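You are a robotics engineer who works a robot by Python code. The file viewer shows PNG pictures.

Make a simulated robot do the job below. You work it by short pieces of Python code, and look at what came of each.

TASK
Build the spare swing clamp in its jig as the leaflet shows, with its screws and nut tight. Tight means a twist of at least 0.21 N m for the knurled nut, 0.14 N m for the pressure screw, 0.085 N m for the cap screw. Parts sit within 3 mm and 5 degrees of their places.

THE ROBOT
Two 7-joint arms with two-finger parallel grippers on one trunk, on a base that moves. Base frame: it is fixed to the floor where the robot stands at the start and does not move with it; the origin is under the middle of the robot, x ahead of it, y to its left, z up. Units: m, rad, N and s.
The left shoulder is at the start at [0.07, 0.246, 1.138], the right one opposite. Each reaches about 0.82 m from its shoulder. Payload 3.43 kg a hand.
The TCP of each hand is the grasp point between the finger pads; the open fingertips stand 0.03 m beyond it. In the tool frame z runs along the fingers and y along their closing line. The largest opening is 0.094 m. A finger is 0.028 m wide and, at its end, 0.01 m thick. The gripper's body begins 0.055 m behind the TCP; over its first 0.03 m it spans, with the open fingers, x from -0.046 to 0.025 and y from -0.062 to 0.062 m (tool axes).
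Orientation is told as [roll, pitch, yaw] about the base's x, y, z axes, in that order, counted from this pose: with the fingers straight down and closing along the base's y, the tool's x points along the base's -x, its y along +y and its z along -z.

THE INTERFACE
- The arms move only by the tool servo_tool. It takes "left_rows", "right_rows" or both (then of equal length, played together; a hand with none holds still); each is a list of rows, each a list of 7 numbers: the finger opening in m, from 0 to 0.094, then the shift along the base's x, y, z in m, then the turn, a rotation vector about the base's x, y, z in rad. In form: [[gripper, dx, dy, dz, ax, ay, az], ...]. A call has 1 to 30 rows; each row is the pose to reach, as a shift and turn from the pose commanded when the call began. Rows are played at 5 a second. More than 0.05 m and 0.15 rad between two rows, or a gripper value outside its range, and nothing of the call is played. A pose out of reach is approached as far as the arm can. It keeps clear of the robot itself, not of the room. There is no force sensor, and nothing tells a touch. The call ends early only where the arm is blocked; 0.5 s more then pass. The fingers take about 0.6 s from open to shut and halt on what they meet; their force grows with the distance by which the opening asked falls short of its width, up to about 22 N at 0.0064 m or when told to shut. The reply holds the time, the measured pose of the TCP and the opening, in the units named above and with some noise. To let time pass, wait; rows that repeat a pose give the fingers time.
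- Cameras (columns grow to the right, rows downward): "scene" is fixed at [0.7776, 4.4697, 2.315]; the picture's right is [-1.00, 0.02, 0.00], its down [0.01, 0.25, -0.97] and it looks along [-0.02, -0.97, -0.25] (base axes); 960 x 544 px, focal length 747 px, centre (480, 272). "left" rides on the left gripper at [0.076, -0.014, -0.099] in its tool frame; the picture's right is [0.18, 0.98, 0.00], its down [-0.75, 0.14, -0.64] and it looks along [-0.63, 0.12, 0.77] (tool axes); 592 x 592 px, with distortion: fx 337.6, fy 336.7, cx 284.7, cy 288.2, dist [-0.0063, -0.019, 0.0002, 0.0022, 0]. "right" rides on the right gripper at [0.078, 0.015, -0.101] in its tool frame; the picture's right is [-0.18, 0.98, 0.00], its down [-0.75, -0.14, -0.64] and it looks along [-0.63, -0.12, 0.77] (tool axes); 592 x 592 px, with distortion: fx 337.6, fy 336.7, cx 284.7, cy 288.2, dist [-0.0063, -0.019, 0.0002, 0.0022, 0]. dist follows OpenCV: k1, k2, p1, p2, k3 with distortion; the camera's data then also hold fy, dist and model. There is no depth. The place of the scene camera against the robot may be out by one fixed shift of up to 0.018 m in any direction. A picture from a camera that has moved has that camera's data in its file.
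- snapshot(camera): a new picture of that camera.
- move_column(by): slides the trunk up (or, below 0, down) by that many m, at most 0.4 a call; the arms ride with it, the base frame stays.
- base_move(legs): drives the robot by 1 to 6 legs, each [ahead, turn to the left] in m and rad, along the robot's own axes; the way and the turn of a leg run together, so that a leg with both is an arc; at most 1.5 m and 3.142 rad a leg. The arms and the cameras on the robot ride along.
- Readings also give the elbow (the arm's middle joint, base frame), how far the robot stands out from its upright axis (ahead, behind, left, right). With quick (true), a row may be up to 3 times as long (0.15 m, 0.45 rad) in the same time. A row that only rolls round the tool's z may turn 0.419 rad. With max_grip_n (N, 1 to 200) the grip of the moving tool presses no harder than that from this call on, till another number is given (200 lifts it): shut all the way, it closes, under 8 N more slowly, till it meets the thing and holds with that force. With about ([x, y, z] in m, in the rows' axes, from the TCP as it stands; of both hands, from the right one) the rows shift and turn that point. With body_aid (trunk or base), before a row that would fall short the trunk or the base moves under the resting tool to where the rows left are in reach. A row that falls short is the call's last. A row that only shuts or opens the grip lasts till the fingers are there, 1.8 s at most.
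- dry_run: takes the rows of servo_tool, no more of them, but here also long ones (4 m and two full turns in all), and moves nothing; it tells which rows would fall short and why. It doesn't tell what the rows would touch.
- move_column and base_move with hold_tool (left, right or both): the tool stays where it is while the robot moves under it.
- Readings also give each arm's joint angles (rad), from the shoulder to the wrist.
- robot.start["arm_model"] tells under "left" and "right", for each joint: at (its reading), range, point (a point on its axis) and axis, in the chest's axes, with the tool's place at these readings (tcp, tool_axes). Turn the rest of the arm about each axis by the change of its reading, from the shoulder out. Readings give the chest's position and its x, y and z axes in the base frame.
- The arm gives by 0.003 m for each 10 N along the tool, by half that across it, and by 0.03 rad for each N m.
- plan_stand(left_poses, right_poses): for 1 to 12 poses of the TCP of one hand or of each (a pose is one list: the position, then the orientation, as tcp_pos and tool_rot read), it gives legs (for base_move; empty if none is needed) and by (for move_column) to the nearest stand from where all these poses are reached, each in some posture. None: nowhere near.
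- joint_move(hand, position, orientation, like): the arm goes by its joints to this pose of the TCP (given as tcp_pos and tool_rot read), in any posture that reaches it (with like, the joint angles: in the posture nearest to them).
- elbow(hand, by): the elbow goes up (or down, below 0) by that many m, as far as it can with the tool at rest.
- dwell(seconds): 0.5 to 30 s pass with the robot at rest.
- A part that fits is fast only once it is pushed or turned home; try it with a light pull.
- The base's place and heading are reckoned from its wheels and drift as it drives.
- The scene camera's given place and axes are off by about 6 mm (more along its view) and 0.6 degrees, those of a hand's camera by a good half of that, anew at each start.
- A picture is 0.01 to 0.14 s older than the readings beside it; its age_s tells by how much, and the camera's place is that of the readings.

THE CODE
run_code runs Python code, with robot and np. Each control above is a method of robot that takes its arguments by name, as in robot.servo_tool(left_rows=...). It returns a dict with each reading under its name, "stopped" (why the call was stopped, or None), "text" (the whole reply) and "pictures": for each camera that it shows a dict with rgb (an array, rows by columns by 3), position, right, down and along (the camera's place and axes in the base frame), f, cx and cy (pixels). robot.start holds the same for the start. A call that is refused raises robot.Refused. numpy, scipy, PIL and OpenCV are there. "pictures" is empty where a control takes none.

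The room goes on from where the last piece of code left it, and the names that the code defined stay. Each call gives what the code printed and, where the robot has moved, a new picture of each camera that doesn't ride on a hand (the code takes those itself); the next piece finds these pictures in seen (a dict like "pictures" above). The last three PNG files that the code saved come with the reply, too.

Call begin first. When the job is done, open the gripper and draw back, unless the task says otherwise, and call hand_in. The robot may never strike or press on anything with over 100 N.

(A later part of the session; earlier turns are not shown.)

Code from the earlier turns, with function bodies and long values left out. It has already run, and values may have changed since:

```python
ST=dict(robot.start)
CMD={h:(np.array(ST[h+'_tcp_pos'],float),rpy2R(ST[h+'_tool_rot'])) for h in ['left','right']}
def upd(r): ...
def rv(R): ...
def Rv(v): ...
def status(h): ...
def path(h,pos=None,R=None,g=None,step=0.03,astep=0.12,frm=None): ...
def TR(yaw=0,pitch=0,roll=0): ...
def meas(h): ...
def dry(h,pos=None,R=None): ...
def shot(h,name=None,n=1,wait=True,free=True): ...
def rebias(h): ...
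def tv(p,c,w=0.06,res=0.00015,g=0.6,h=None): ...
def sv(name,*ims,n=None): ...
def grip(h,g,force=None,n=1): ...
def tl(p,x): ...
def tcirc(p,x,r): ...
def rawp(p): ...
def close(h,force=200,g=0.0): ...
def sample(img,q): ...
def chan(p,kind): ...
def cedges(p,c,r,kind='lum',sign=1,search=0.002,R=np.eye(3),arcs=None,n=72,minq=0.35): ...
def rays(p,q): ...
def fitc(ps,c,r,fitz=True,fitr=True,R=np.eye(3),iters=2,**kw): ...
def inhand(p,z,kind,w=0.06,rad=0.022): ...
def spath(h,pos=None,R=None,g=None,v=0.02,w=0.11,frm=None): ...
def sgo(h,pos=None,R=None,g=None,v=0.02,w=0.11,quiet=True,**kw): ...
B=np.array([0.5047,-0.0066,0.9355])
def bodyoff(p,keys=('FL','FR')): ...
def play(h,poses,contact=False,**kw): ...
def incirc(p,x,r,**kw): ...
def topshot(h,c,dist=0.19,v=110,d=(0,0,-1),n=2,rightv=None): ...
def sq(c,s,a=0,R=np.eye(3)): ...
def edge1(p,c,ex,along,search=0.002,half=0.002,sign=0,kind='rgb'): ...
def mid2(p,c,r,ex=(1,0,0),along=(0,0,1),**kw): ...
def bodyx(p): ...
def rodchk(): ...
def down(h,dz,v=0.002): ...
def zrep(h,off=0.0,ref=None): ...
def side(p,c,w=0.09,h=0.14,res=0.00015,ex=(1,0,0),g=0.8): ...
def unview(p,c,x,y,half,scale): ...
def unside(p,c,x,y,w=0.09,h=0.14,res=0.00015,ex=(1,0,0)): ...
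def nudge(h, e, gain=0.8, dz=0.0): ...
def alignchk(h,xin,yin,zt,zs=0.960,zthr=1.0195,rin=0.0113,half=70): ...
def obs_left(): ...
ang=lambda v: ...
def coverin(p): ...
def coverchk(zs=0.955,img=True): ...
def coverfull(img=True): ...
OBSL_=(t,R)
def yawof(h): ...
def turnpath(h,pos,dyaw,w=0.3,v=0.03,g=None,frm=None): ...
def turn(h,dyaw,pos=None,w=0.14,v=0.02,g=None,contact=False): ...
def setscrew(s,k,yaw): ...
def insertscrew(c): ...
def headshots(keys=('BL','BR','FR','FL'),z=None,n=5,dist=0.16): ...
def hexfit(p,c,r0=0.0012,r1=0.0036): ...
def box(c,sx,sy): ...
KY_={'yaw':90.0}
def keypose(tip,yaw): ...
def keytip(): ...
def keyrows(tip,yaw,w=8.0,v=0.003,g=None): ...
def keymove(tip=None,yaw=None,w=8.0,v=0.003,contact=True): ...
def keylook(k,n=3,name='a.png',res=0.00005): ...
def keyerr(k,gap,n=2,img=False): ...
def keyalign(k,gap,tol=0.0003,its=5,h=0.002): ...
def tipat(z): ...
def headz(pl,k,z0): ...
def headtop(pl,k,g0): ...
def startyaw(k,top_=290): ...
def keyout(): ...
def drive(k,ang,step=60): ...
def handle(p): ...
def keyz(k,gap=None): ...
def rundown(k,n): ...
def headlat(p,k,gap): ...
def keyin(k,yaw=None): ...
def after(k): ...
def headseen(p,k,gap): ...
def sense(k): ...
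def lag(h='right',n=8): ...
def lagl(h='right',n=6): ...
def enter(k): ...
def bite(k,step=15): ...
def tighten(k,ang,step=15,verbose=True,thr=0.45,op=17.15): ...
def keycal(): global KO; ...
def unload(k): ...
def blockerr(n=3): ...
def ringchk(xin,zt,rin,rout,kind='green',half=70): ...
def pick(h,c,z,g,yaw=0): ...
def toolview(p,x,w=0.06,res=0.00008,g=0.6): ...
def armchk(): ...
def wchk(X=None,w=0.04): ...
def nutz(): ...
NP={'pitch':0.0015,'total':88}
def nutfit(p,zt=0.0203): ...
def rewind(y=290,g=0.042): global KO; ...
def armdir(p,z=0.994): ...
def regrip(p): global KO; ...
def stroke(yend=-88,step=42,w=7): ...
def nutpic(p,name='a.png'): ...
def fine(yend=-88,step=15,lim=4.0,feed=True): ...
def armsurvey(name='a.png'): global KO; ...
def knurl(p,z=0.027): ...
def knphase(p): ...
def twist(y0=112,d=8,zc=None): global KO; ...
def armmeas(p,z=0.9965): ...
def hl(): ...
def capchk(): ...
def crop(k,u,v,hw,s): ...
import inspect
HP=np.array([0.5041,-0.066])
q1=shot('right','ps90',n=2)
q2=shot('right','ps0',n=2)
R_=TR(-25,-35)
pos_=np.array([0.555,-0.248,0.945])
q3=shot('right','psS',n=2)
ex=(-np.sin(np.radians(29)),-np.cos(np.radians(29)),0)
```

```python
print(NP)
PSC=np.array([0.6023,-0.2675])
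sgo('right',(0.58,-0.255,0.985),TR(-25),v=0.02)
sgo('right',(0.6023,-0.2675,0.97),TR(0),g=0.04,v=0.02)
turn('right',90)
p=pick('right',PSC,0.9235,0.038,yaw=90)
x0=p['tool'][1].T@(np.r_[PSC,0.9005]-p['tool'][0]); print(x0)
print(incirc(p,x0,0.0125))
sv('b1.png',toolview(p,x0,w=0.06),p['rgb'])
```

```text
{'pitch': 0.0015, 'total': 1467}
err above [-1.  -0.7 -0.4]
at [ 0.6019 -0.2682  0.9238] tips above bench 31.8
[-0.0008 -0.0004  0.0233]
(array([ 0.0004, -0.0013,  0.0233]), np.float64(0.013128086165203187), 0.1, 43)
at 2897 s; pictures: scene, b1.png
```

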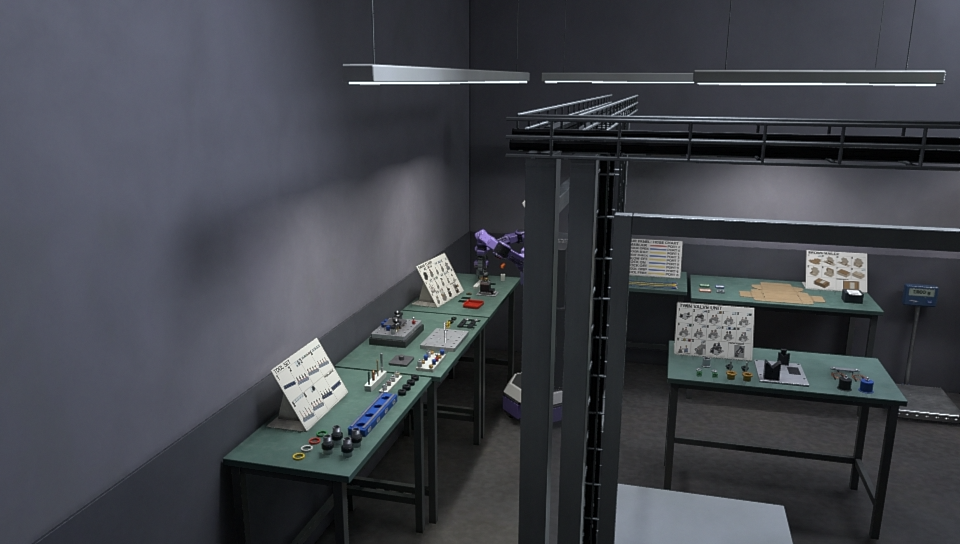

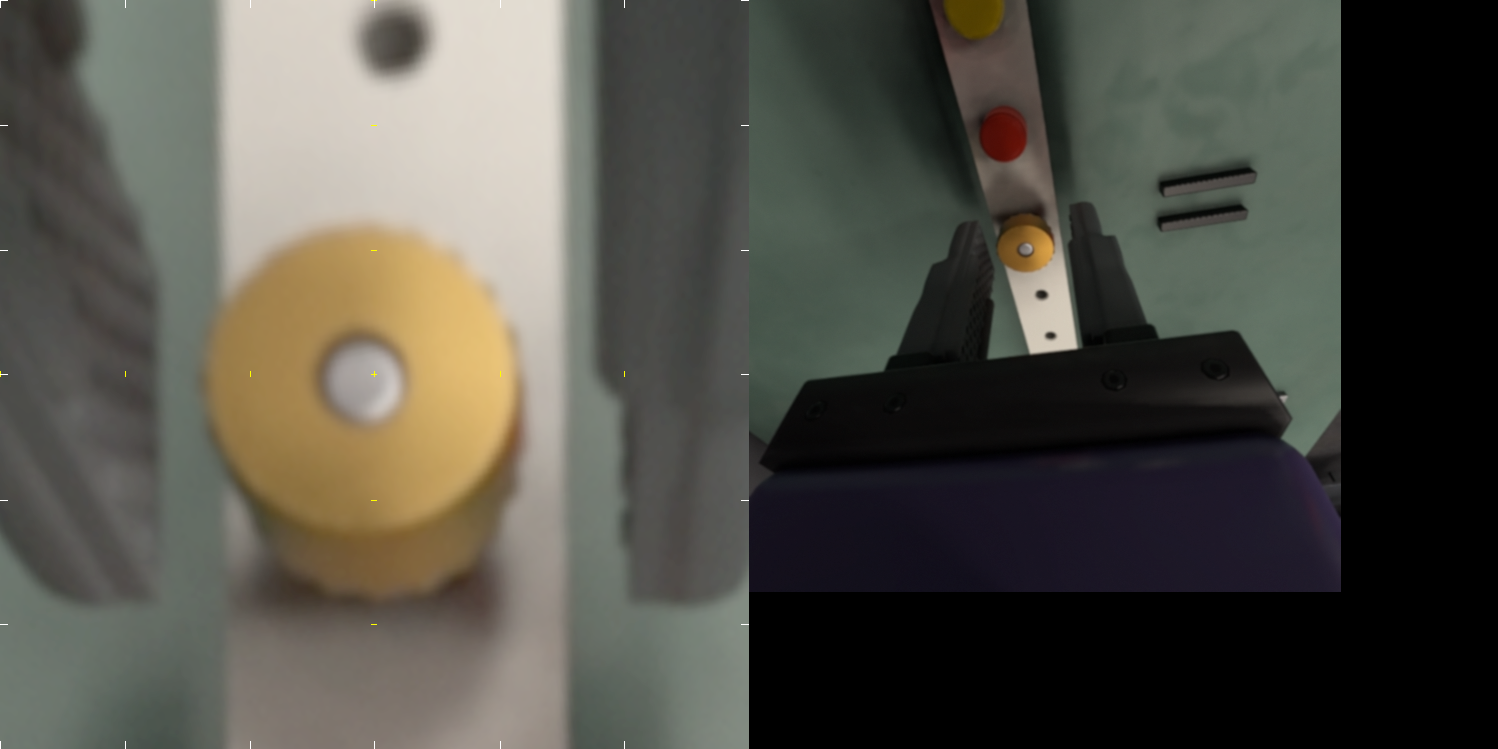

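```python
nudge('right',(-0.0013,0.0),gain=0.8)
p=shot('right',n=2,free=False)
x0=np.array([0,0,p['tool'][0][2]-0.9005]); print(p['tool'][0], incirc(p,x0,0.0125))
print(close('right'))
p=shot('right',n=2,free=False); print(incirc(p,x0,0.0125))
ims=[toolview(p,x0,w=0.05)]
z=CMD['right'][0][2]
for dz in [0.004,0.012,0.024]:
    play('right',path('right',np.r_[CMD['right'][0][:2],z+dz],step=0.002),contact=True); status('right')
p=shot('right',n=2,free=False); print(incirc(p,x0,0.0125)); ims.append(toolview(p,x0,w=0.05))
sv('b1.png',*ims,p['rgb'])
```

```text
[ 0.6034 -0.268   0.924 ] (array([-0.    ,  0.0001,  0.0235]), np.float64(0.01325659687902089), 0.123, 44)
0.0251
(array([-0.0008,  0.    ,  0.0235]), np.float64(0.012533510654206423), 0.141, 32)
right pos [ 0.6028 -0.2687  0.927 ] rpy [ 0.   0.2 89.9] open 0.0251 err mm [-0.5 -1.2 -0.9] deg [-0.23  0.   -0.09] q [ 1.84  0.95  1.14  1.76 -0.99 -1.6  -0.34] stop None
right pos [ 0.6033 -0.269   0.9371] rpy [ 0.   0.1 89.9] open 0.0251 err mm [-0.  -1.5  1.2] deg [-0.11  0.   -0.09] q [ 1.86  0.96  1.14  1.77 -0.96 -1.61 -0.34] stop None
right pos [ 0.6023 -0.2685  0.947 ] rpy [ 0.   0.2 89.9] open 0.0251 err mm [-1.  -1.  -0.9] deg [-0.23  0.   -0.09] q [ 1.86  0.96  1.18  1.77 -0.94 -1.66 -0.32] stop None
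(array([0.0007, 0.0004, 0.0235]), np.float64(0.01408020640969702), 0.199, 33)
at 2904 s; pictures: scene, b1.png
```

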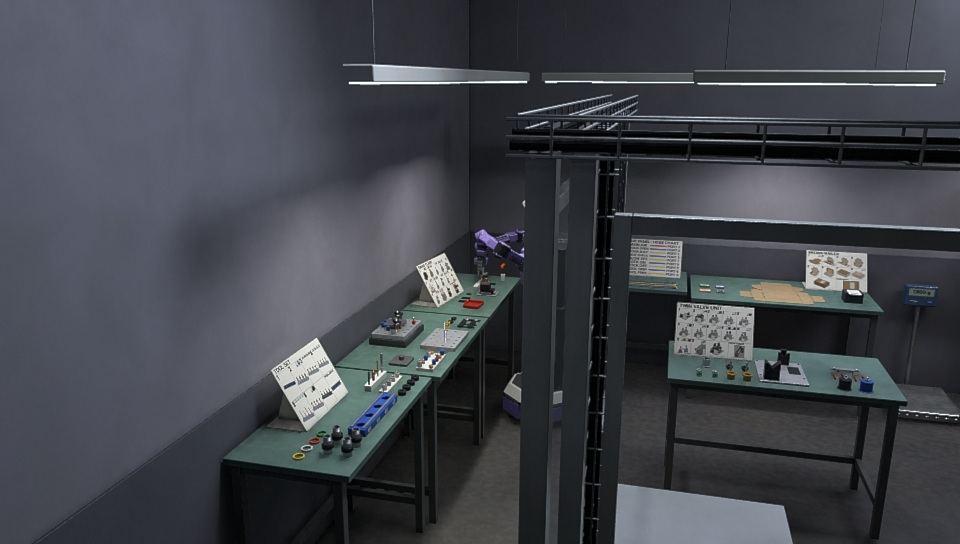

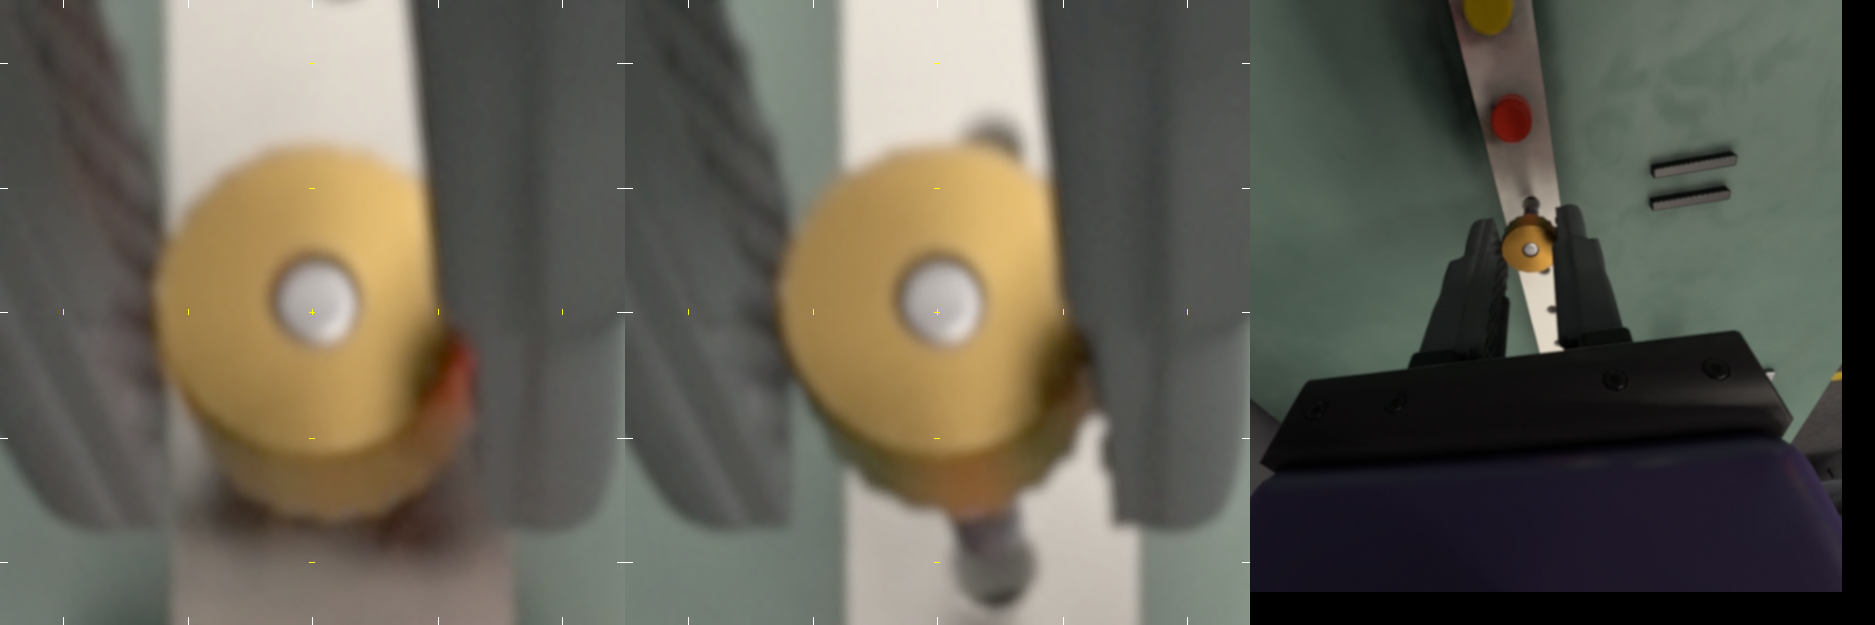

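```python
play('right',path('right',np.r_[CMD['right'][0][:2],0.97],step=0.004))
sgo('right',(0.59,-0.24,1.08),v=0.012)
def Rz(a):
    a=np.radians(a);return np.array([[np.cos(a),-np.sin(a),0],[np.sin(a),np.cos(a),0],[0,0,1]])
def obsl(ang,c,d=0.165,z=1.063):
    return np.r_[np.array(c[:2])+(Rz(ang)@np.array([0,d,0]))[:2],z],Rz(ang)@OBSL_[1]
for ang in [30,40,50,60]:
    po,Ro=obsl(ang,HP,d=0.17,z=1.05); print(ang,po.round(3),dry('left',po,Ro))
print(B); print({k:v for k,v in ST.items() if 'elbow' in k or 'chest' in k})
```

```text
30 [0.419 0.081 1.05 ] left hand would fall short: row 1 (row 1: joint 4 at its end (1 is at the shoulder); short by 0.081 m and 0.803 rad; the last pose is in reach with the trunk moved by -0.2 m; with body_aid the robot looks for a place from which the rows are in reach)
40 [0.395 0.064 1.05 ] left hand would fall short: row 1 (row 1: joint 4 at its end (1 is at the shoulder); short by 0.102 m and 0.785 rad; the last pose is in reach with the trunk moved by -0.2 m; with body_aid the robot looks for a place from which the rows are in reach)
50 [0.374 0.043 1.05 ] left hand would fall short: row 1 (row 1: joint 4 at its end (1 is at the shoulder); short by 0.122 m and 0.75 rad; the last pose is in reach with the trunk moved by -0.2 m; with body_aid the robot looks for a place from which the rows are in reach)
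60 [0.357 0.019 1.05 ] left hand would fall short: row 1 (row 1: joint 4 at its end (1 is at the shoulder); short by 0.141 m and 0.681 rad; the last pose is in reach with the trunk moved by -0.2 m; with body_aid the robot looks for a place from which the rows are in reach)
[ 0.5047 -0.0066  0.9355]
{'left_elbow': [0.5149, -0.0136, 1.2912], 'right_elbow': [0.3066, -0.9222, 1.253], 'chest position': [0.1996, -0.4192, 1.1523], 'chest axes': [[0.958, -0.2868, -0.0002], [0.2868, 0.958, 0.0], [0.0002, -0.0001, 1.0]]}
at 2909 s; pictures: scene
```

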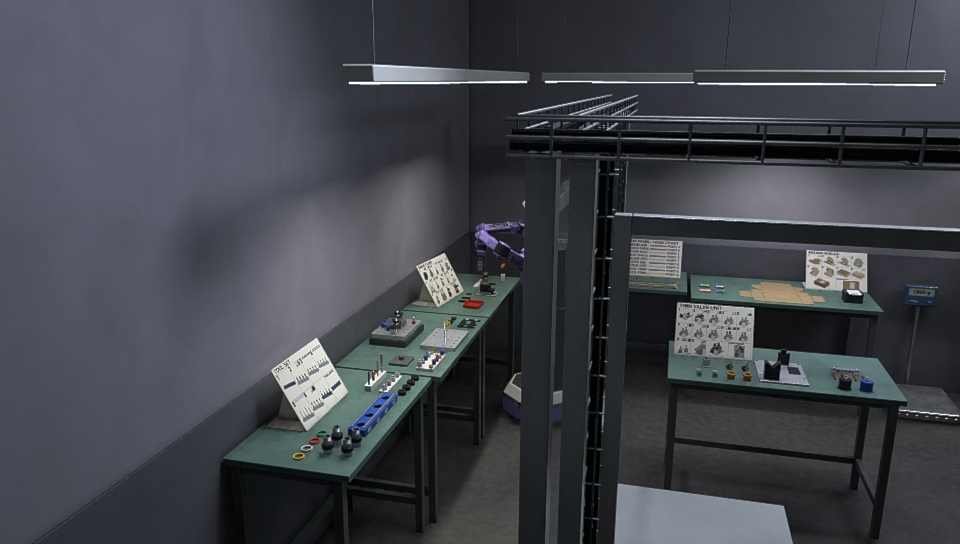

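```python
for ang,d in [(0,0.215),(15,0.215),(20,0.215),(20,0.24),(25,0.24),(-20,0.2)]:
    po,Ro=obsl(ang,HP,d=d,z=1.055); print(ang,d,po.round(3),dry('left',po,Ro))
```

```text
0 0.215 [0.504 0.149 1.055] every row is in reach
15 0.215 [0.448 0.142 1.055] left hand would fall short: row 1 (row 1: joint 4 at its end (1 is at the shoulder); short by 0.037 m and 0.646 rad; the last pose is in reach with the trunk moved by -0.05 m; with body_aid the robot looks for a place from which the rows are in reach)
20 0.215 [0.431 0.136 1.055] left hand would fall short: row 1 (row 1: joint 4 at its end (1 is at the shoulder); short by 0.052 m and 0.803 rad; the last pose is in reach with the trunk moved by -0.15 m; with body_aid the robot looks for a place from which the rows are in reach)
20 0.24 [0.422 0.16  1.055] left hand would fall short: row 1 (row 1: joint 4 at its end (1 is at the shoulder); short by 0.051 m and 0.838 rad; the last pose is in reach with the trunk moved by -0.15 m; with body_aid the robot looks for a place from which the rows are in reach)
25 0.24 [0.403 0.152 1.055] left hand would fall short: row 1 (row 1: joint 4 at its end (1 is at the shoulder); short by 0.065 m and 0.908 rad; the last pose is in reach with the trunk moved by -0.2 m; with body_aid the robot looks for a place from which the rows are in reach)
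-20 0.2 [0.573 0.122 1.055] every row is in reach
at 2909 s; pictures: scene
```

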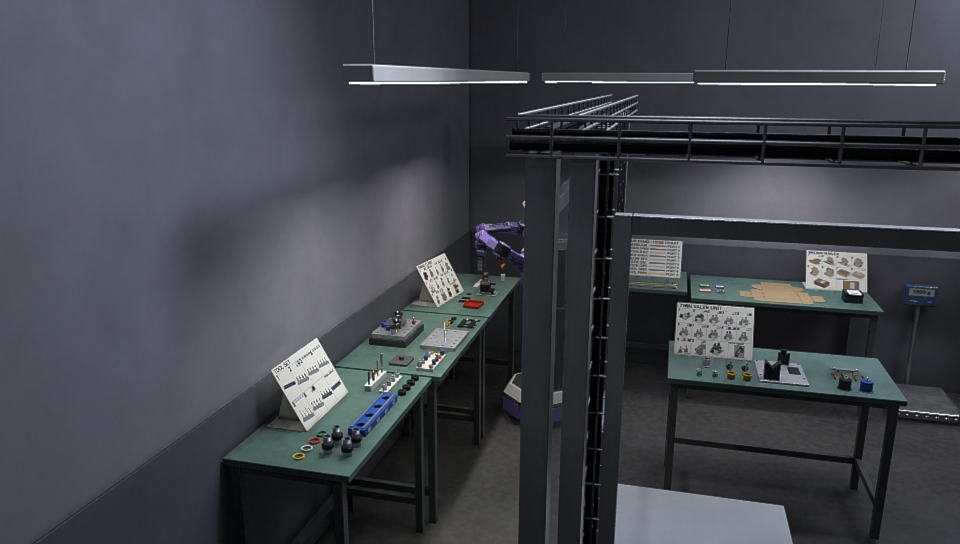

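```python
for yaw,pit,d,z in [(-45,-30,0.15,1.03),(-55,-30,0.16,1.03),(-60,-30,0.17,1.03),(-60,-30,0.17,1.0),(-65,-35,0.17,1.02),(-60,-25,0.16,1.02)]:
    po=np.r_[HP-d*np.array([np.cos(np.radians(yaw)),np.sin(np.radians(yaw))]),z]; print(yaw,pit,d,po.round(3),dry('left',po,TR(yaw,pit))[:130])
```

```text
-45 -30 0.15 [0.398 0.04  1.03 ] left hand would fall short: row 1 (row 1: joint 4 at its end (1 is at the shoulder); short by 0.073 m and 0.332 rad; the last pose
-55 -30 0.16 [0.412 0.065 1.03 ] left hand would fall short: row 1 (row 1: joint 4 at its end (1 is at the shoulder); short by 0.059 m and 0.367 rad; the last pose
-60 -30 0.17 [0.419 0.081 1.03 ] left hand would fall short: row 1 (row 1: joint 4 at its end (1 is at the shoulder); short by 0.051 m and 0.367 rad; the last pose
-60 -30 0.17 [0.419 0.081 1.   ] left hand would fall short: row 1 (row 1: joint 4 at its end (1 is at the shoulder); short by 0.065 m and 0.419 rad; the last pose
-65 -35 0.17 [0.432 0.088 1.02 ] left hand would fall short: row 1 (row 1: joint 4 at its end (1 is at the shoulder); short by 0.052 m and 0.419 rad; the last pose
-60 -25 0.16 [0.424 0.073 1.02 ] left hand would fall short: row 1 (row 1: joint 4 at its end (1 is at the shoulder); short by 0.027 m and 0.175 rad; the last pose
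at 2909 s; pictures: scene
```

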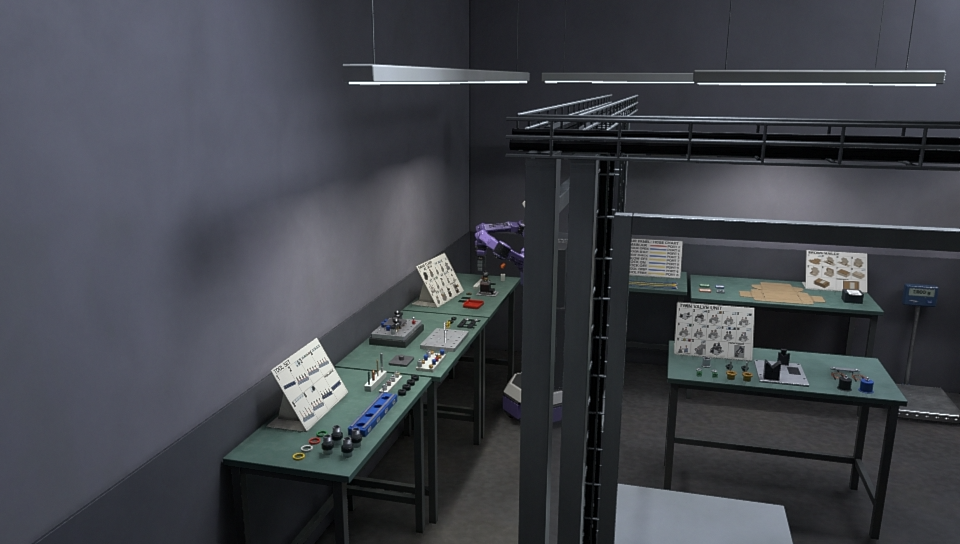

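```python
sgo('left',(0.5,0.2,1.08),TR(-60,-10),v=0.02)
sgo('left',*OBSL_,v=0.02)
status('left')
sgo('right',(0.53,-0.12,1.10),v=0.015)
sgo('right',(0.53,-0.04,1.10),v=0.015)
status('right')
ims=[];PS_=[]
for d in [0,-90]:
    if d: turn('right',d)
    pr=shot('right',n=2); pl=shot('left',n=2,wait=False)
    t=pr['tool'][0]; print(t); PS_.append((pr,pl))
    ims.append(side(pl,t-[0,0,0.04],w=0.06,h=0.07,res=0.0001,ex=(-1,0,0)))
ims.append(toolview(PS_[1][0],(0,0,0.055),w=0.05))
sv('b1.png',*ims)
```

```text
left pos [0.5069 0.1515 1.063 ] rpy [  12.9  -50.  -106.6] open 0.0938 err mm [-0.6  0.1 -0.2] deg [0.01 0.02 0.02] q [ 1.88  1.37  1.33  2.17 -0.47 -1.15 -0.84] stop None
right pos [ 0.5307 -0.041   1.0993] rpy [ 0.1 -0.2 90.1] open 0.0251 err mm [ 0.7 -1.  -0.7] deg [0.23 0.06 0.08] q [ 2.18  0.44  1.29  1.77 -0.48 -1.78  0.2 ] stop None
[ 0.5299 -0.0406  1.0995]
[ 0.53   -0.0407  1.0997]
at 2923 s; pictures: scene, b1.png
```

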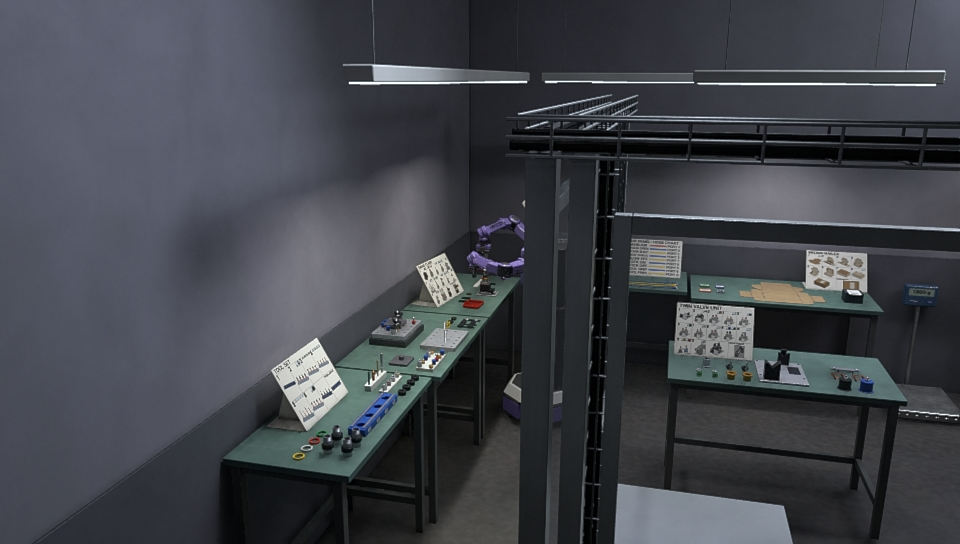

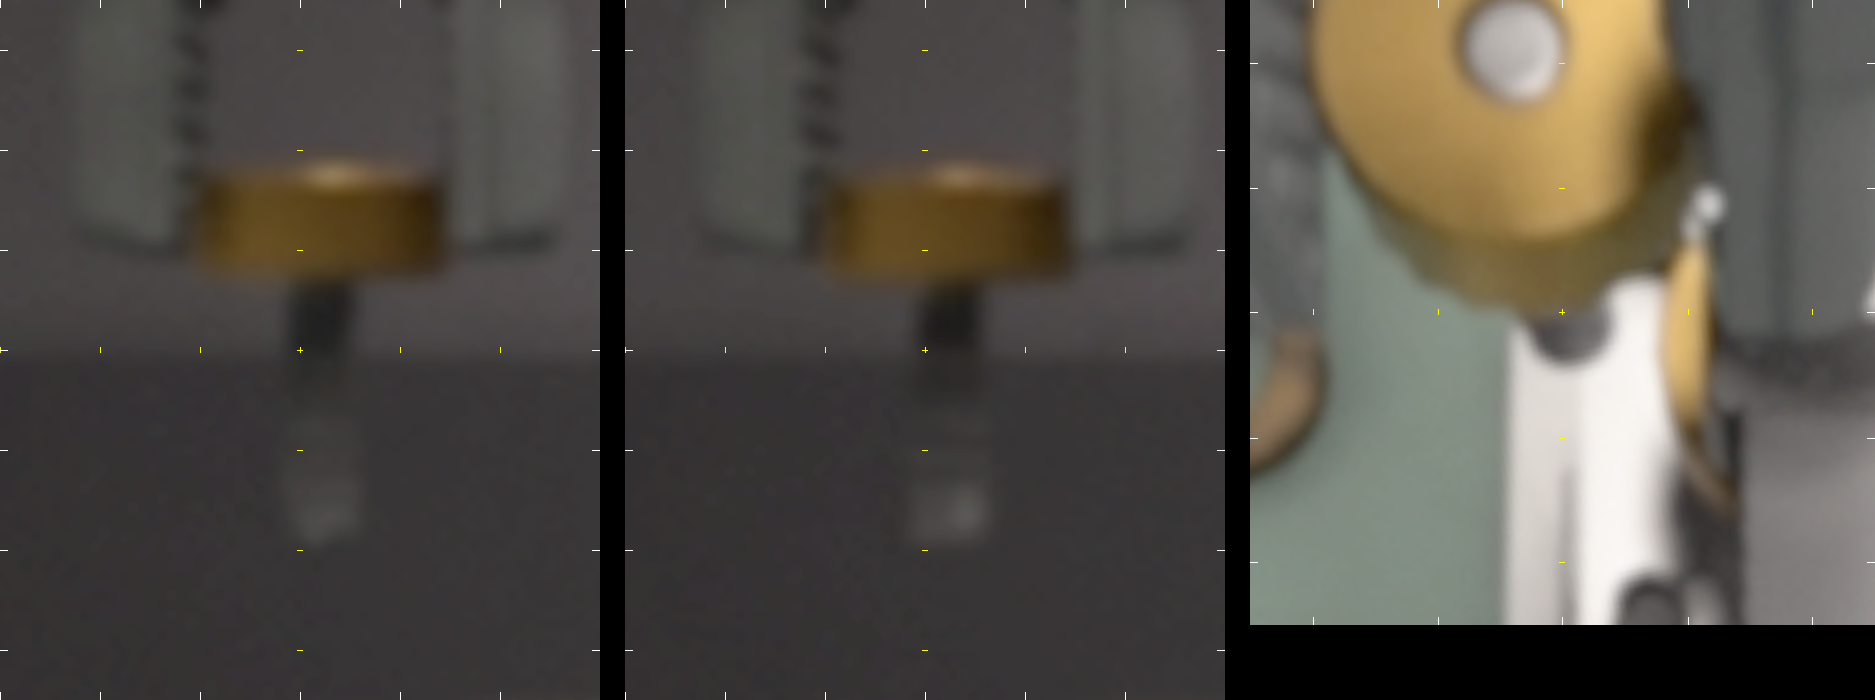

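```python
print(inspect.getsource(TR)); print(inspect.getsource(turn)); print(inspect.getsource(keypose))
import linecache,re
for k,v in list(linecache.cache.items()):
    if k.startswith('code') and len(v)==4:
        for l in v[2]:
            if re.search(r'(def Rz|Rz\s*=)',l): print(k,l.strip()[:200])
status('right')
```

```text
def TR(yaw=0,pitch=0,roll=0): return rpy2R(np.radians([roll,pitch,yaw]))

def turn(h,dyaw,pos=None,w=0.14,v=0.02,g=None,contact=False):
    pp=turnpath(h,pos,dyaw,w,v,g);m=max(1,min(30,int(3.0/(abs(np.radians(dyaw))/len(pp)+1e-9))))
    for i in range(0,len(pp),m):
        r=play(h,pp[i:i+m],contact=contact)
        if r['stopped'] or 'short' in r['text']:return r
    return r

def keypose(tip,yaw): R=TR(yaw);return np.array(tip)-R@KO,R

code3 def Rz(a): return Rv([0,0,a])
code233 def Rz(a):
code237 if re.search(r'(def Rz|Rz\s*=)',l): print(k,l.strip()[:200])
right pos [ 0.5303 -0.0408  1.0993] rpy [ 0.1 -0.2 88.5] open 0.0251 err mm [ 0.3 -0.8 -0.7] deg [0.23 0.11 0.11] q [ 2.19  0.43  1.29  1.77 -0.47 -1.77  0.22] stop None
at 2923 s; pictures: none, as the robot has not moved
```

```python
def Rz(a): return Rv([0,0,a])
def obsl(ang,c,d=0.165,z=1.063):
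    Q=Rz(np.radians(ang));return np.r_[np.array(c[:2])+(Q@np.array([0,d,0]))[:2],z],Q@OBSL_[1]
import types,dis
def gnames(co):
    s={i.argval for i in dis.get_instructions(co) if i.opname=='LOAD_GLOBAL'}
    for c in co.co_consts:
        if isinstance(c,types.CodeType): s|=gnames(c)
    return s
mine=set('a a3 a4 a5 a7 ims p1 p2 p3 ps q1 q2 q3 ex R_ pos_ HP PSC x0 obsl po Ro ang d z t f n k v l PS_ yaw pit pr pl p dz time os re'.split())
USED={}
for nm,fn in list(globals().items()):
    if isinstance(fn,types.FunctionType) and fn.__code__.co_filename.startswith('code'):
        for g_ in gnames(fn.__code__): USED.setdefault(g_,[]).append(nm)
print({m:USED[m] for m in mine if m in USED})
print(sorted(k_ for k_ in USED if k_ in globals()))
sgo('right',None,TR(90))
turn('right',-90)
status('right')
pr=shot('right',n=2); pl=shot('left',n=2,wait=False)
t=pr['tool'][0]; print(t); PS_.append((pr,pl))
sv('b1.png',ims[0],side(pl,t-[0,0,0.04],w=0.06,h=0.07,res=0.0001,ex=(-1,0,0)),toolview(pr,(0,0,0.0595),w=0.05))
```

```text
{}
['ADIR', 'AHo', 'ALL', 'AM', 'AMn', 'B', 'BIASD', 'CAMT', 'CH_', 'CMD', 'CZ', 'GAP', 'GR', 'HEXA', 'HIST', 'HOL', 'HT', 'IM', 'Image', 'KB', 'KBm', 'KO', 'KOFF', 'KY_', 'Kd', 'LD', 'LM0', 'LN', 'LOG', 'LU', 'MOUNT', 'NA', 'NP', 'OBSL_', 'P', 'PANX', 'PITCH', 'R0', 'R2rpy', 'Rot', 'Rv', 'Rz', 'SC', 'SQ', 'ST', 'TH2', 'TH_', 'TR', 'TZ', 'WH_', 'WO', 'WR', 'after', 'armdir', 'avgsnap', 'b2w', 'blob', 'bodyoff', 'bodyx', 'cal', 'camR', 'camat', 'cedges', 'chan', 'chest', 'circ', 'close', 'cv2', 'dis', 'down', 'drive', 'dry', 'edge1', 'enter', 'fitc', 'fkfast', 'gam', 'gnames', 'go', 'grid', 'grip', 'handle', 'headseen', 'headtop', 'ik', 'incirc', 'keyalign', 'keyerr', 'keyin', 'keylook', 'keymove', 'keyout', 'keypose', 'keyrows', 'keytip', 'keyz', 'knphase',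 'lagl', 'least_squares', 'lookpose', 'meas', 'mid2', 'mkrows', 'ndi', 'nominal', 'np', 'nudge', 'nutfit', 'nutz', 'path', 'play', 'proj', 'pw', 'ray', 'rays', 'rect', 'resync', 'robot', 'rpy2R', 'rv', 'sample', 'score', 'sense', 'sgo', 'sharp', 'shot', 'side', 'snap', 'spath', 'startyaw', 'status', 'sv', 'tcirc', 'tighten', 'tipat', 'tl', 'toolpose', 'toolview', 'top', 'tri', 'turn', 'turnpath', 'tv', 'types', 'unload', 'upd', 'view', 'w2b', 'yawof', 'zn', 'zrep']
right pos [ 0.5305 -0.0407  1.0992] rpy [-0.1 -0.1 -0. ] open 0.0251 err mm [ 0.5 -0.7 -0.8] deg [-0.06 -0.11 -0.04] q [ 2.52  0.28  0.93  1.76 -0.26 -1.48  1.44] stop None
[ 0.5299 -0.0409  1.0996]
at 2927 s; pictures: scene, b1.png
```

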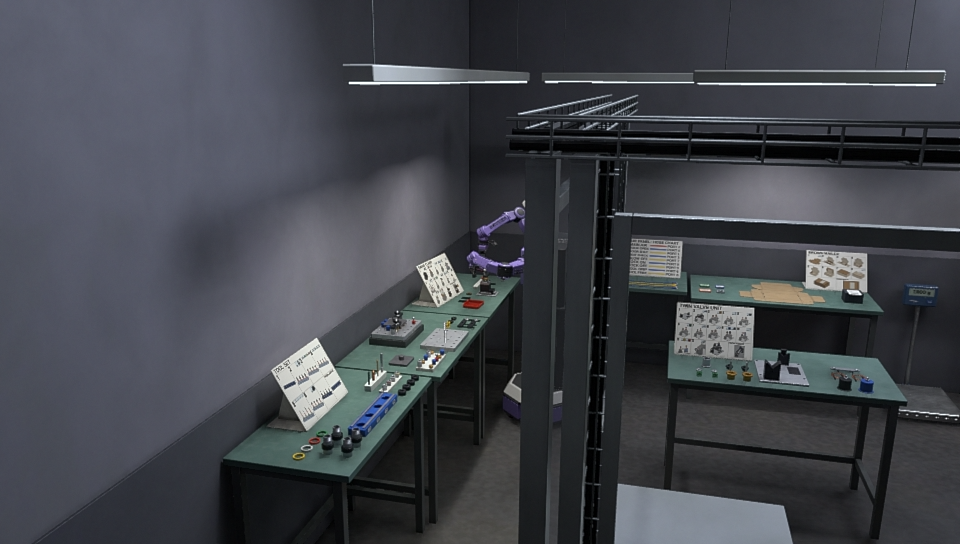

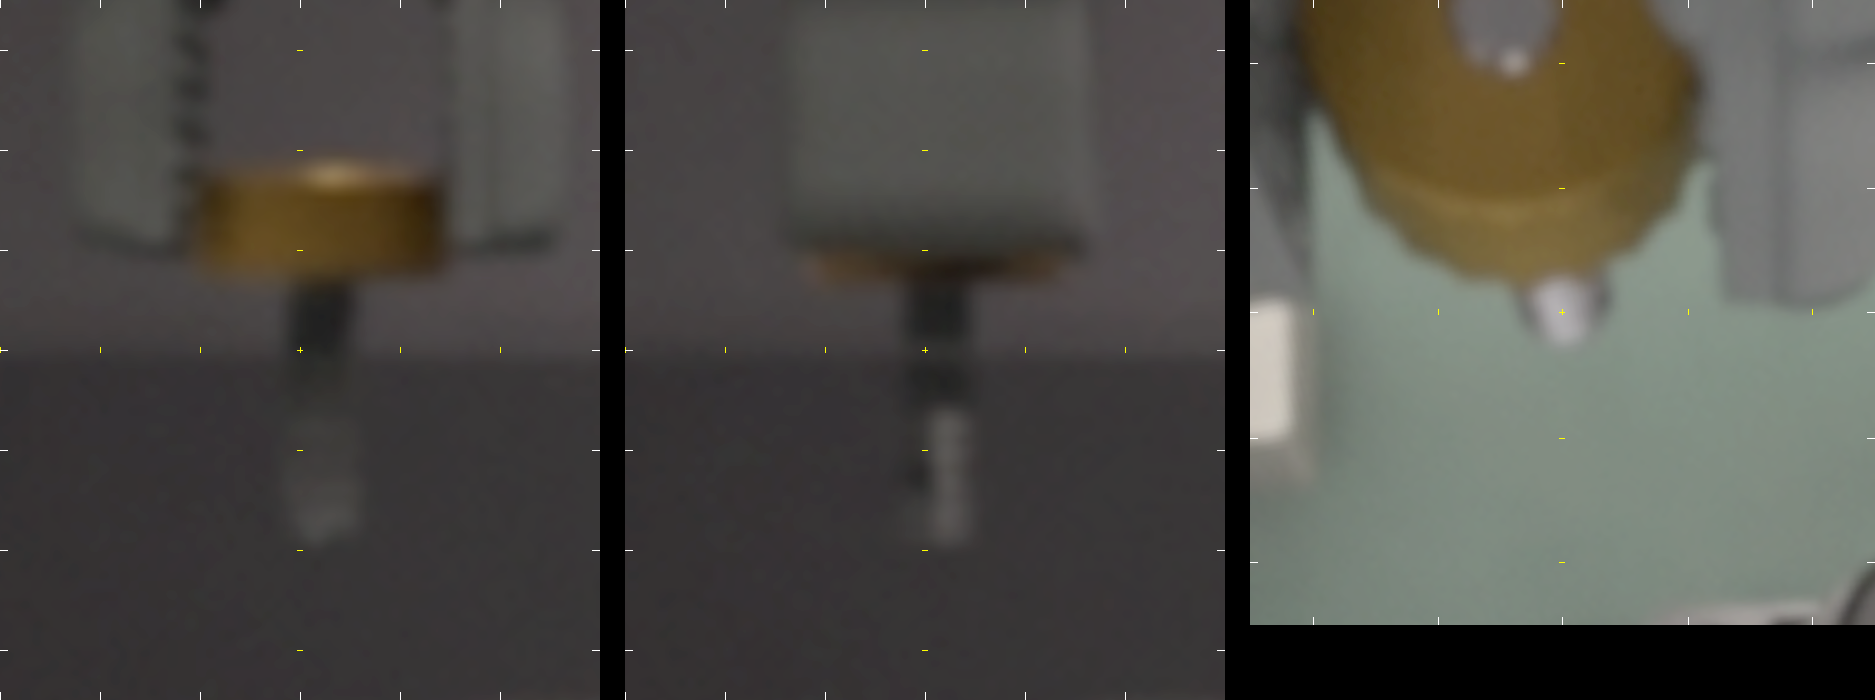

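```python
KO=np.array([-0.0008,0.0001,0.0595]);KY_['yaw']=0.0
keymove(np.r_[HP,1.040],0,v=0.01,contact=False)
keymove(np.r_[HP,1.035],90,v=0.01,contact=False)
keymove(np.r_[HP,1.003],90,v=0.006,contact=False)
def pspic(zh=0.9945,n=2,free=False):
    p=shot('right',n=n,free=free);tip=tl(p,KO)
    im=tv(p,np.r_[HP,zh],w=0.04,res=0.00008)
    print('yaw',round(KY_['yaw']),'tip',tip.round(4),'off hole mm',((tip[:2]-HP)*1000).round(1),'z-cmd',round((tip[2]-keytip()[2])*1000,1),'open',ST['right_opening'])
    return p,im
p,i1=pspic(free=True)
keymove(None,180,contact=False)
p,i2=pspic(free=True)
keymove(None,270,contact=False)
p,i3=pspic(free=True)
status('right')
sv('b1.png',i1,i2,i3)
```

```text
yaw 90 tip [ 0.5038 -0.0662  1.003 ] off hole mm [-0.3 -0.2] z-cmd 0.0 open 0.0251
yaw 180 tip [ 0.5035 -0.0658  1.0024] off hole mm [-0.6  0.2] z-cmd -0.6 open 0.0251
yaw 270 tip [ 0.5034 -0.0671  1.0031] off hole mm [-0.7 -1.1] z-cmd 0.1 open 0.0251
right pos [ 0.5033 -0.0664  1.0622] rpy [  0.1  -0.1 -90.1] open 0.0251 err mm [-0.7 -1.2 -0.3] deg [-0.06 -0.06 -0.05] q [ 1.54  0.55  1.89  1.96 -0.6  -2.36 -2.42] stop None
at 2941 s; pictures: scene, b1.png
```

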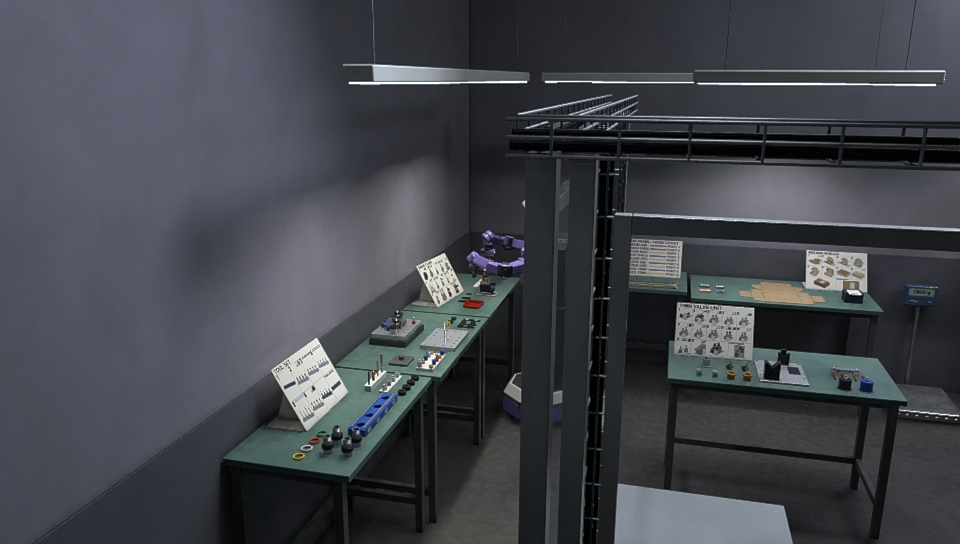

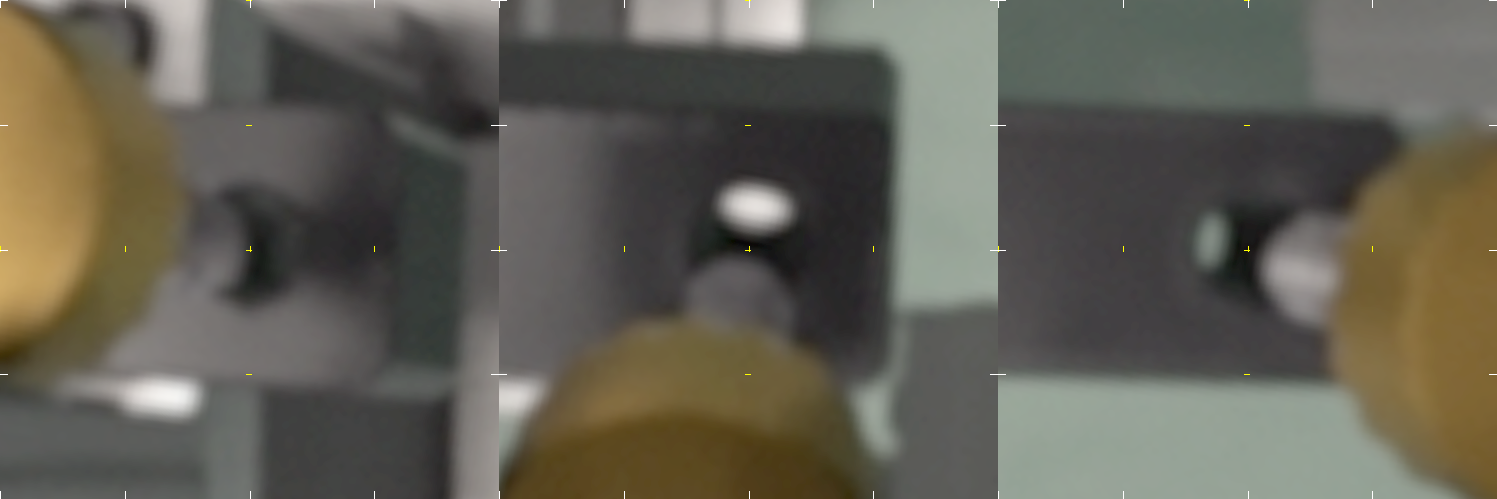

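```python
HC=HP+[0.0005,0.0007]
keymove(np.r_[HC,0.999],v=0.002,contact=False)
p,i1=pspic(free=True)
ims=[i1]
for z in np.arange(0.996,0.965,-0.002):
    keymove(np.r_[HC,z],v=0.002)
    p=shot('right',free=False);tip=tl(p,KO);lag=tip[2]-z
    print(round(z,4),tip.round(4),'lag',round(lag*1000,1),ST['right_opening'])
    if lag>0.0018: break
p,i2=pspic()
sv('b1.png',i1,i2,toolview(p,(0,0,0.0233),w=0.05))
```

```text
yaw 270 tip [ 0.5042 -0.0666  0.9983] off hole mm [ 0.1 -0.6] z-cmd -0.7 open 0.0251
0.996 [ 0.504  -0.0652  0.9958] lag -0.2 0.0251
0.994 [ 0.5028 -0.0664  0.9932] lag -0.8 0.0251
0.992 [ 0.5036 -0.0663  0.9917] lag -0.3 0.0251
0.99 [ 0.5036 -0.066   0.9898] lag -0.2 0.0249
0.988 [ 0.5032 -0.0658  0.9882] lag 0.2 0.0249
0.986 [ 0.5038 -0.067   0.9853] lag -0.7 0.0249
0.984 [ 0.5034 -0.0663  0.9835] lag -0.5 0.0249
0.982 [ 0.5045 -0.0665  0.9814] lag -0.6 0.0249
0.98 [ 0.504  -0.0663  0.9787] lag -1.3 0.0249
0.978 [ 0.5042 -0.0659  0.9776] lag -0.4 0.0249
0.976 [ 0.5036 -0.0655  0.9757] lag -0.3 0.025
0.974 [ 0.5037 -0.067   0.9744] lag 0.4 0.025
0.972 [ 0.5038 -0.0673  0.9741] lag 2.1 0.025
yaw 270 tip [ 0.5038 -0.0674  0.9741] off hole mm [-0.3 -1.4] z-cmd 2.1 open 0.025
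at 2957 s; pictures: scene, b1.png
```

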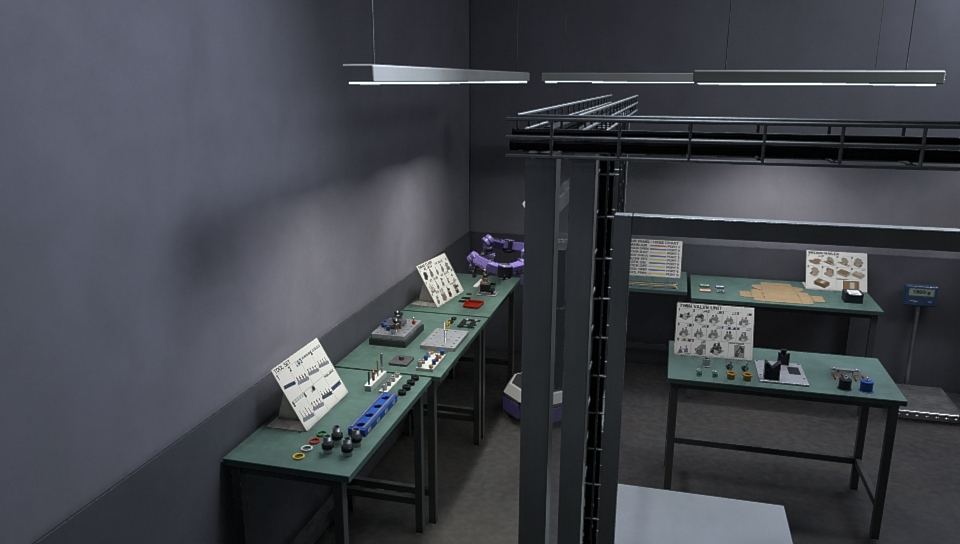

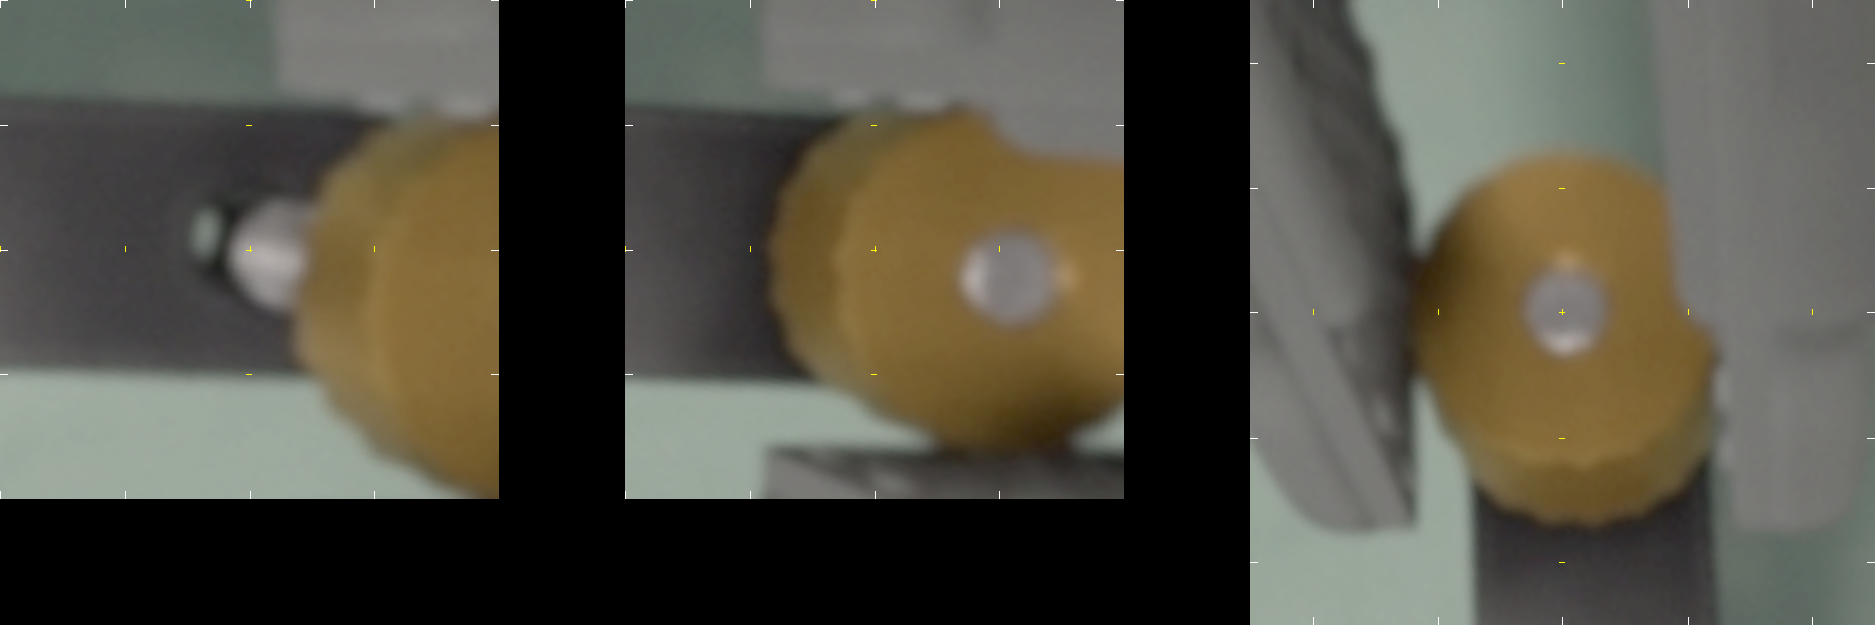

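```python
PSS={'pitch':0.00125,'total':0.0}
def psfit(p,z=0.0233):
    f=incirc(p,np.array([KO[0],0,z-0.0008]),0.0034,search=0.0015)
    return None if f is None else (np.r_[f[0][:2]*1000,f[1]*1000].round(1))
def psrep():
    l0=np.degrees(rv(meas('right')[1]@CMD['right'][1].T)[2])
    p=shot('right',n=2,free=False);tip=tl(p,KO)
    print(round(PSS['total']),'yaw',round(KY_['yaw']),'z',round((tip[2]-0.9742)*1000,1),'cmd',round((keytip()[2]-0.9742)*1000,1),'xy',((tip[:2]-HP)*1000).round(1),'open',round(ST['right_opening']*1000,1),'lag',round(l0,2),'dome',psfit(p))
    return p,l0
def psstroke(yend=-88,step=45,w=7,feed=True,lim=1.5):
    while KY_['yaw']>yend+1e-6:
        d=min(step,KY_['yaw']-yend);keymove(keytip()-[0,0,PSS['pitch']*d/360*feed],KY_['yaw']-d,w=w);PSS['total']+=d
        p,l0=psrep()
        if l0>lim: print('lag!');break
    return p
keymove(np.r_[HP+[0.0002,0.0004],0.9727])
p,l0=psrep()
p=psstroke(-88)
sv('b1.png',tv(p,np.r_[HP,0.9955],w=0.06,res=0.0001),toolview(p,(0,0,0.0233),w=0.05))
```

```text
0 yaw 270 z -0.1 cmd -1.5 xy [-0.3 -1.4] open 25.0 lag -0.05 dome [-0.4  0.3  2.5]
45 yaw 225 z -1.3 cmd -1.7 xy [-0.8 -1.3] open 25.1 lag 0.2 dome [-0.1  0.4  3.9]
90 yaw 180 z -0.6 cmd -1.8 xy [-1.   0.2] open 25.0 lag 0.1 dome [-1.1  0.9  3.2]
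135 yaw 135 z -1.3 cmd -2.0 xy [-1.  -0.3] open 25.0 lag -0.05 dome [-0.1  0.3  4. ]
180 yaw 90 z -2.1 cmd -2.1 xy [-0.8 -0.5] open 25.0 lag 0.03 dome [-0.3  0.4  4. ]
225 yaw 45 z -2.7 cmd -2.3 xy [-0.2 -0.4] open 25.0 lag 0.16 dome [-0.5  0.4  4.3]
270 yaw 0 z -2.6 cmd -2.4 xy [-0.7 -1. ] open 25.0 lag 0.01 dome [-1.8 -0.3  1.4]
315 yaw -45 z -2.5 cmd -2.6 xy [-0.5 -0.6] open 24.9 lag -0.13 dome [-1.2  0.6  2.3]
358 yaw -88 z -2.4 cmd -2.7 xy [-1.  -0.6] open 24.9 lag 0.01 dome [-1.1  0.1  2.5]
at 2978 s; pictures: scene, b1.png
```

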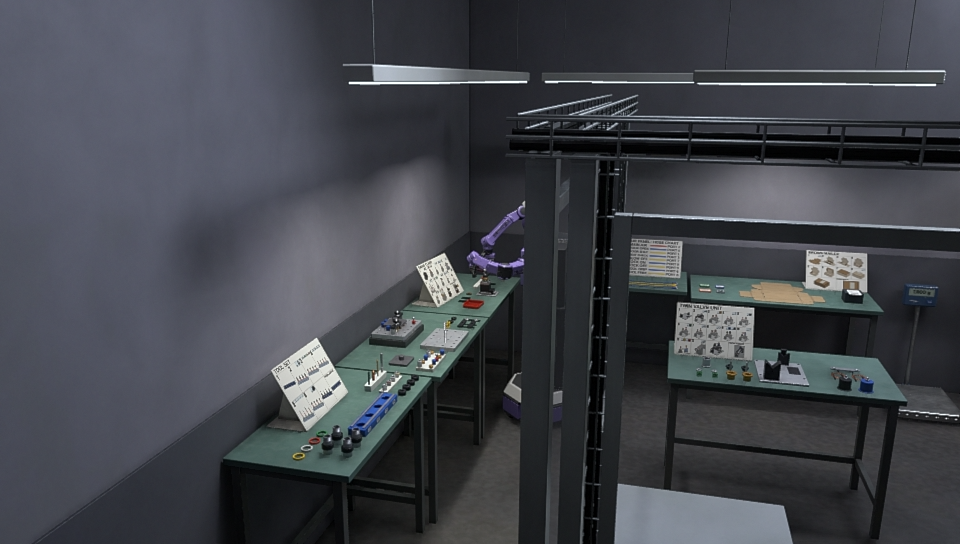

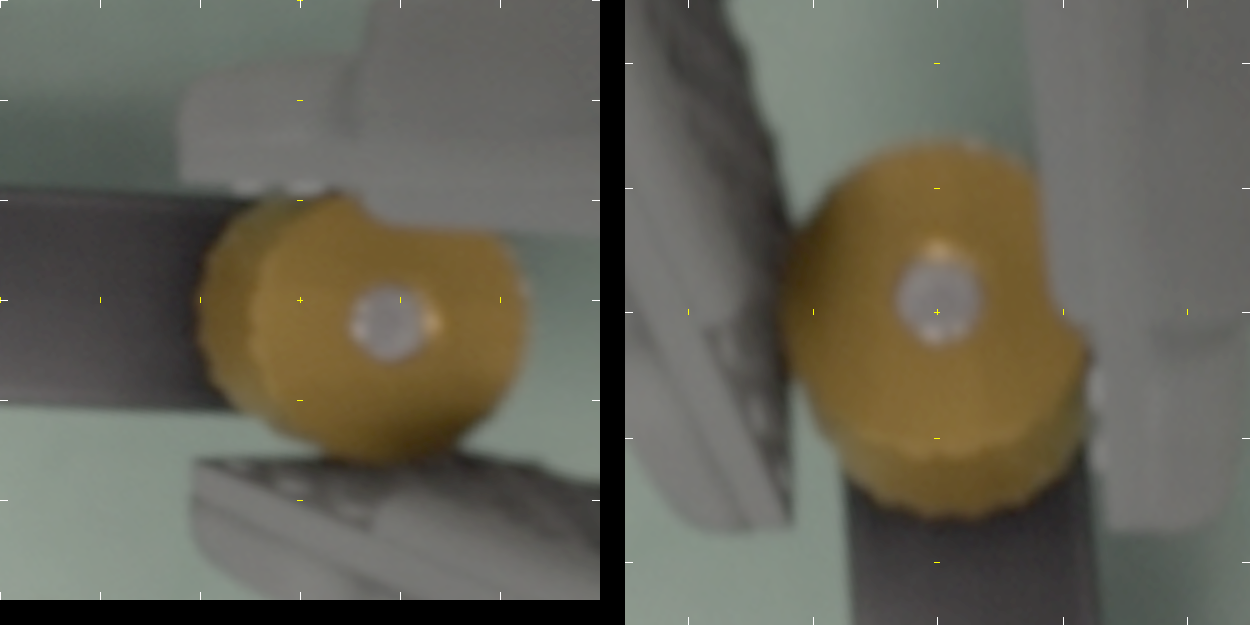

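```python
def psrewind(y=272,dz=0.0,g=0.037,mid=True):
    global KO
    grip('right',g);upd(robot.dwell(seconds=0.5))
    KO=np.array([0,0,0.0595]);z=keytip()[2]+dz;c=keytip()[:2]
    ps=[]
    if mid:
        for yy in [0,90,180]:
            if KY_['yaw']<yy<y:
                keymove(np.r_[c,z],yy,w=8,contact=False);ps.append(shot('right',n=2))
    keymove(np.r_[c,z],y,w=8,contact=False);ps.append(shot('right',n=2))
    return ps
ps=psrewind(dz=0.0015)
zt=1.0092
print(fitc(ps,np.r_[HP,zt],0.0125,search=0.0015))
print(fitc(ps,np.r_[HP,zt+0.001],0.0034,search=0.0015))
sv('b1.png',*[tv(p,np.r_[HP,zt],w=0.04,res=0.0001) for p in ps])
print(ps[-1]['tool'][0],keytip())
```

```text
(array([ 0.5038, -0.0667,  1.0077]), np.float64(0.012353285065161205), 0.189, 134)
(array([ 0.5042, -0.0671,  1.0093]), np.float64(0.003366672809850142), 0.198, 144)
[ 0.5043 -0.0652  1.0315] [ 0.5042 -0.0648  0.973 ]
at 2993 s; pictures: scene, b1.png
```

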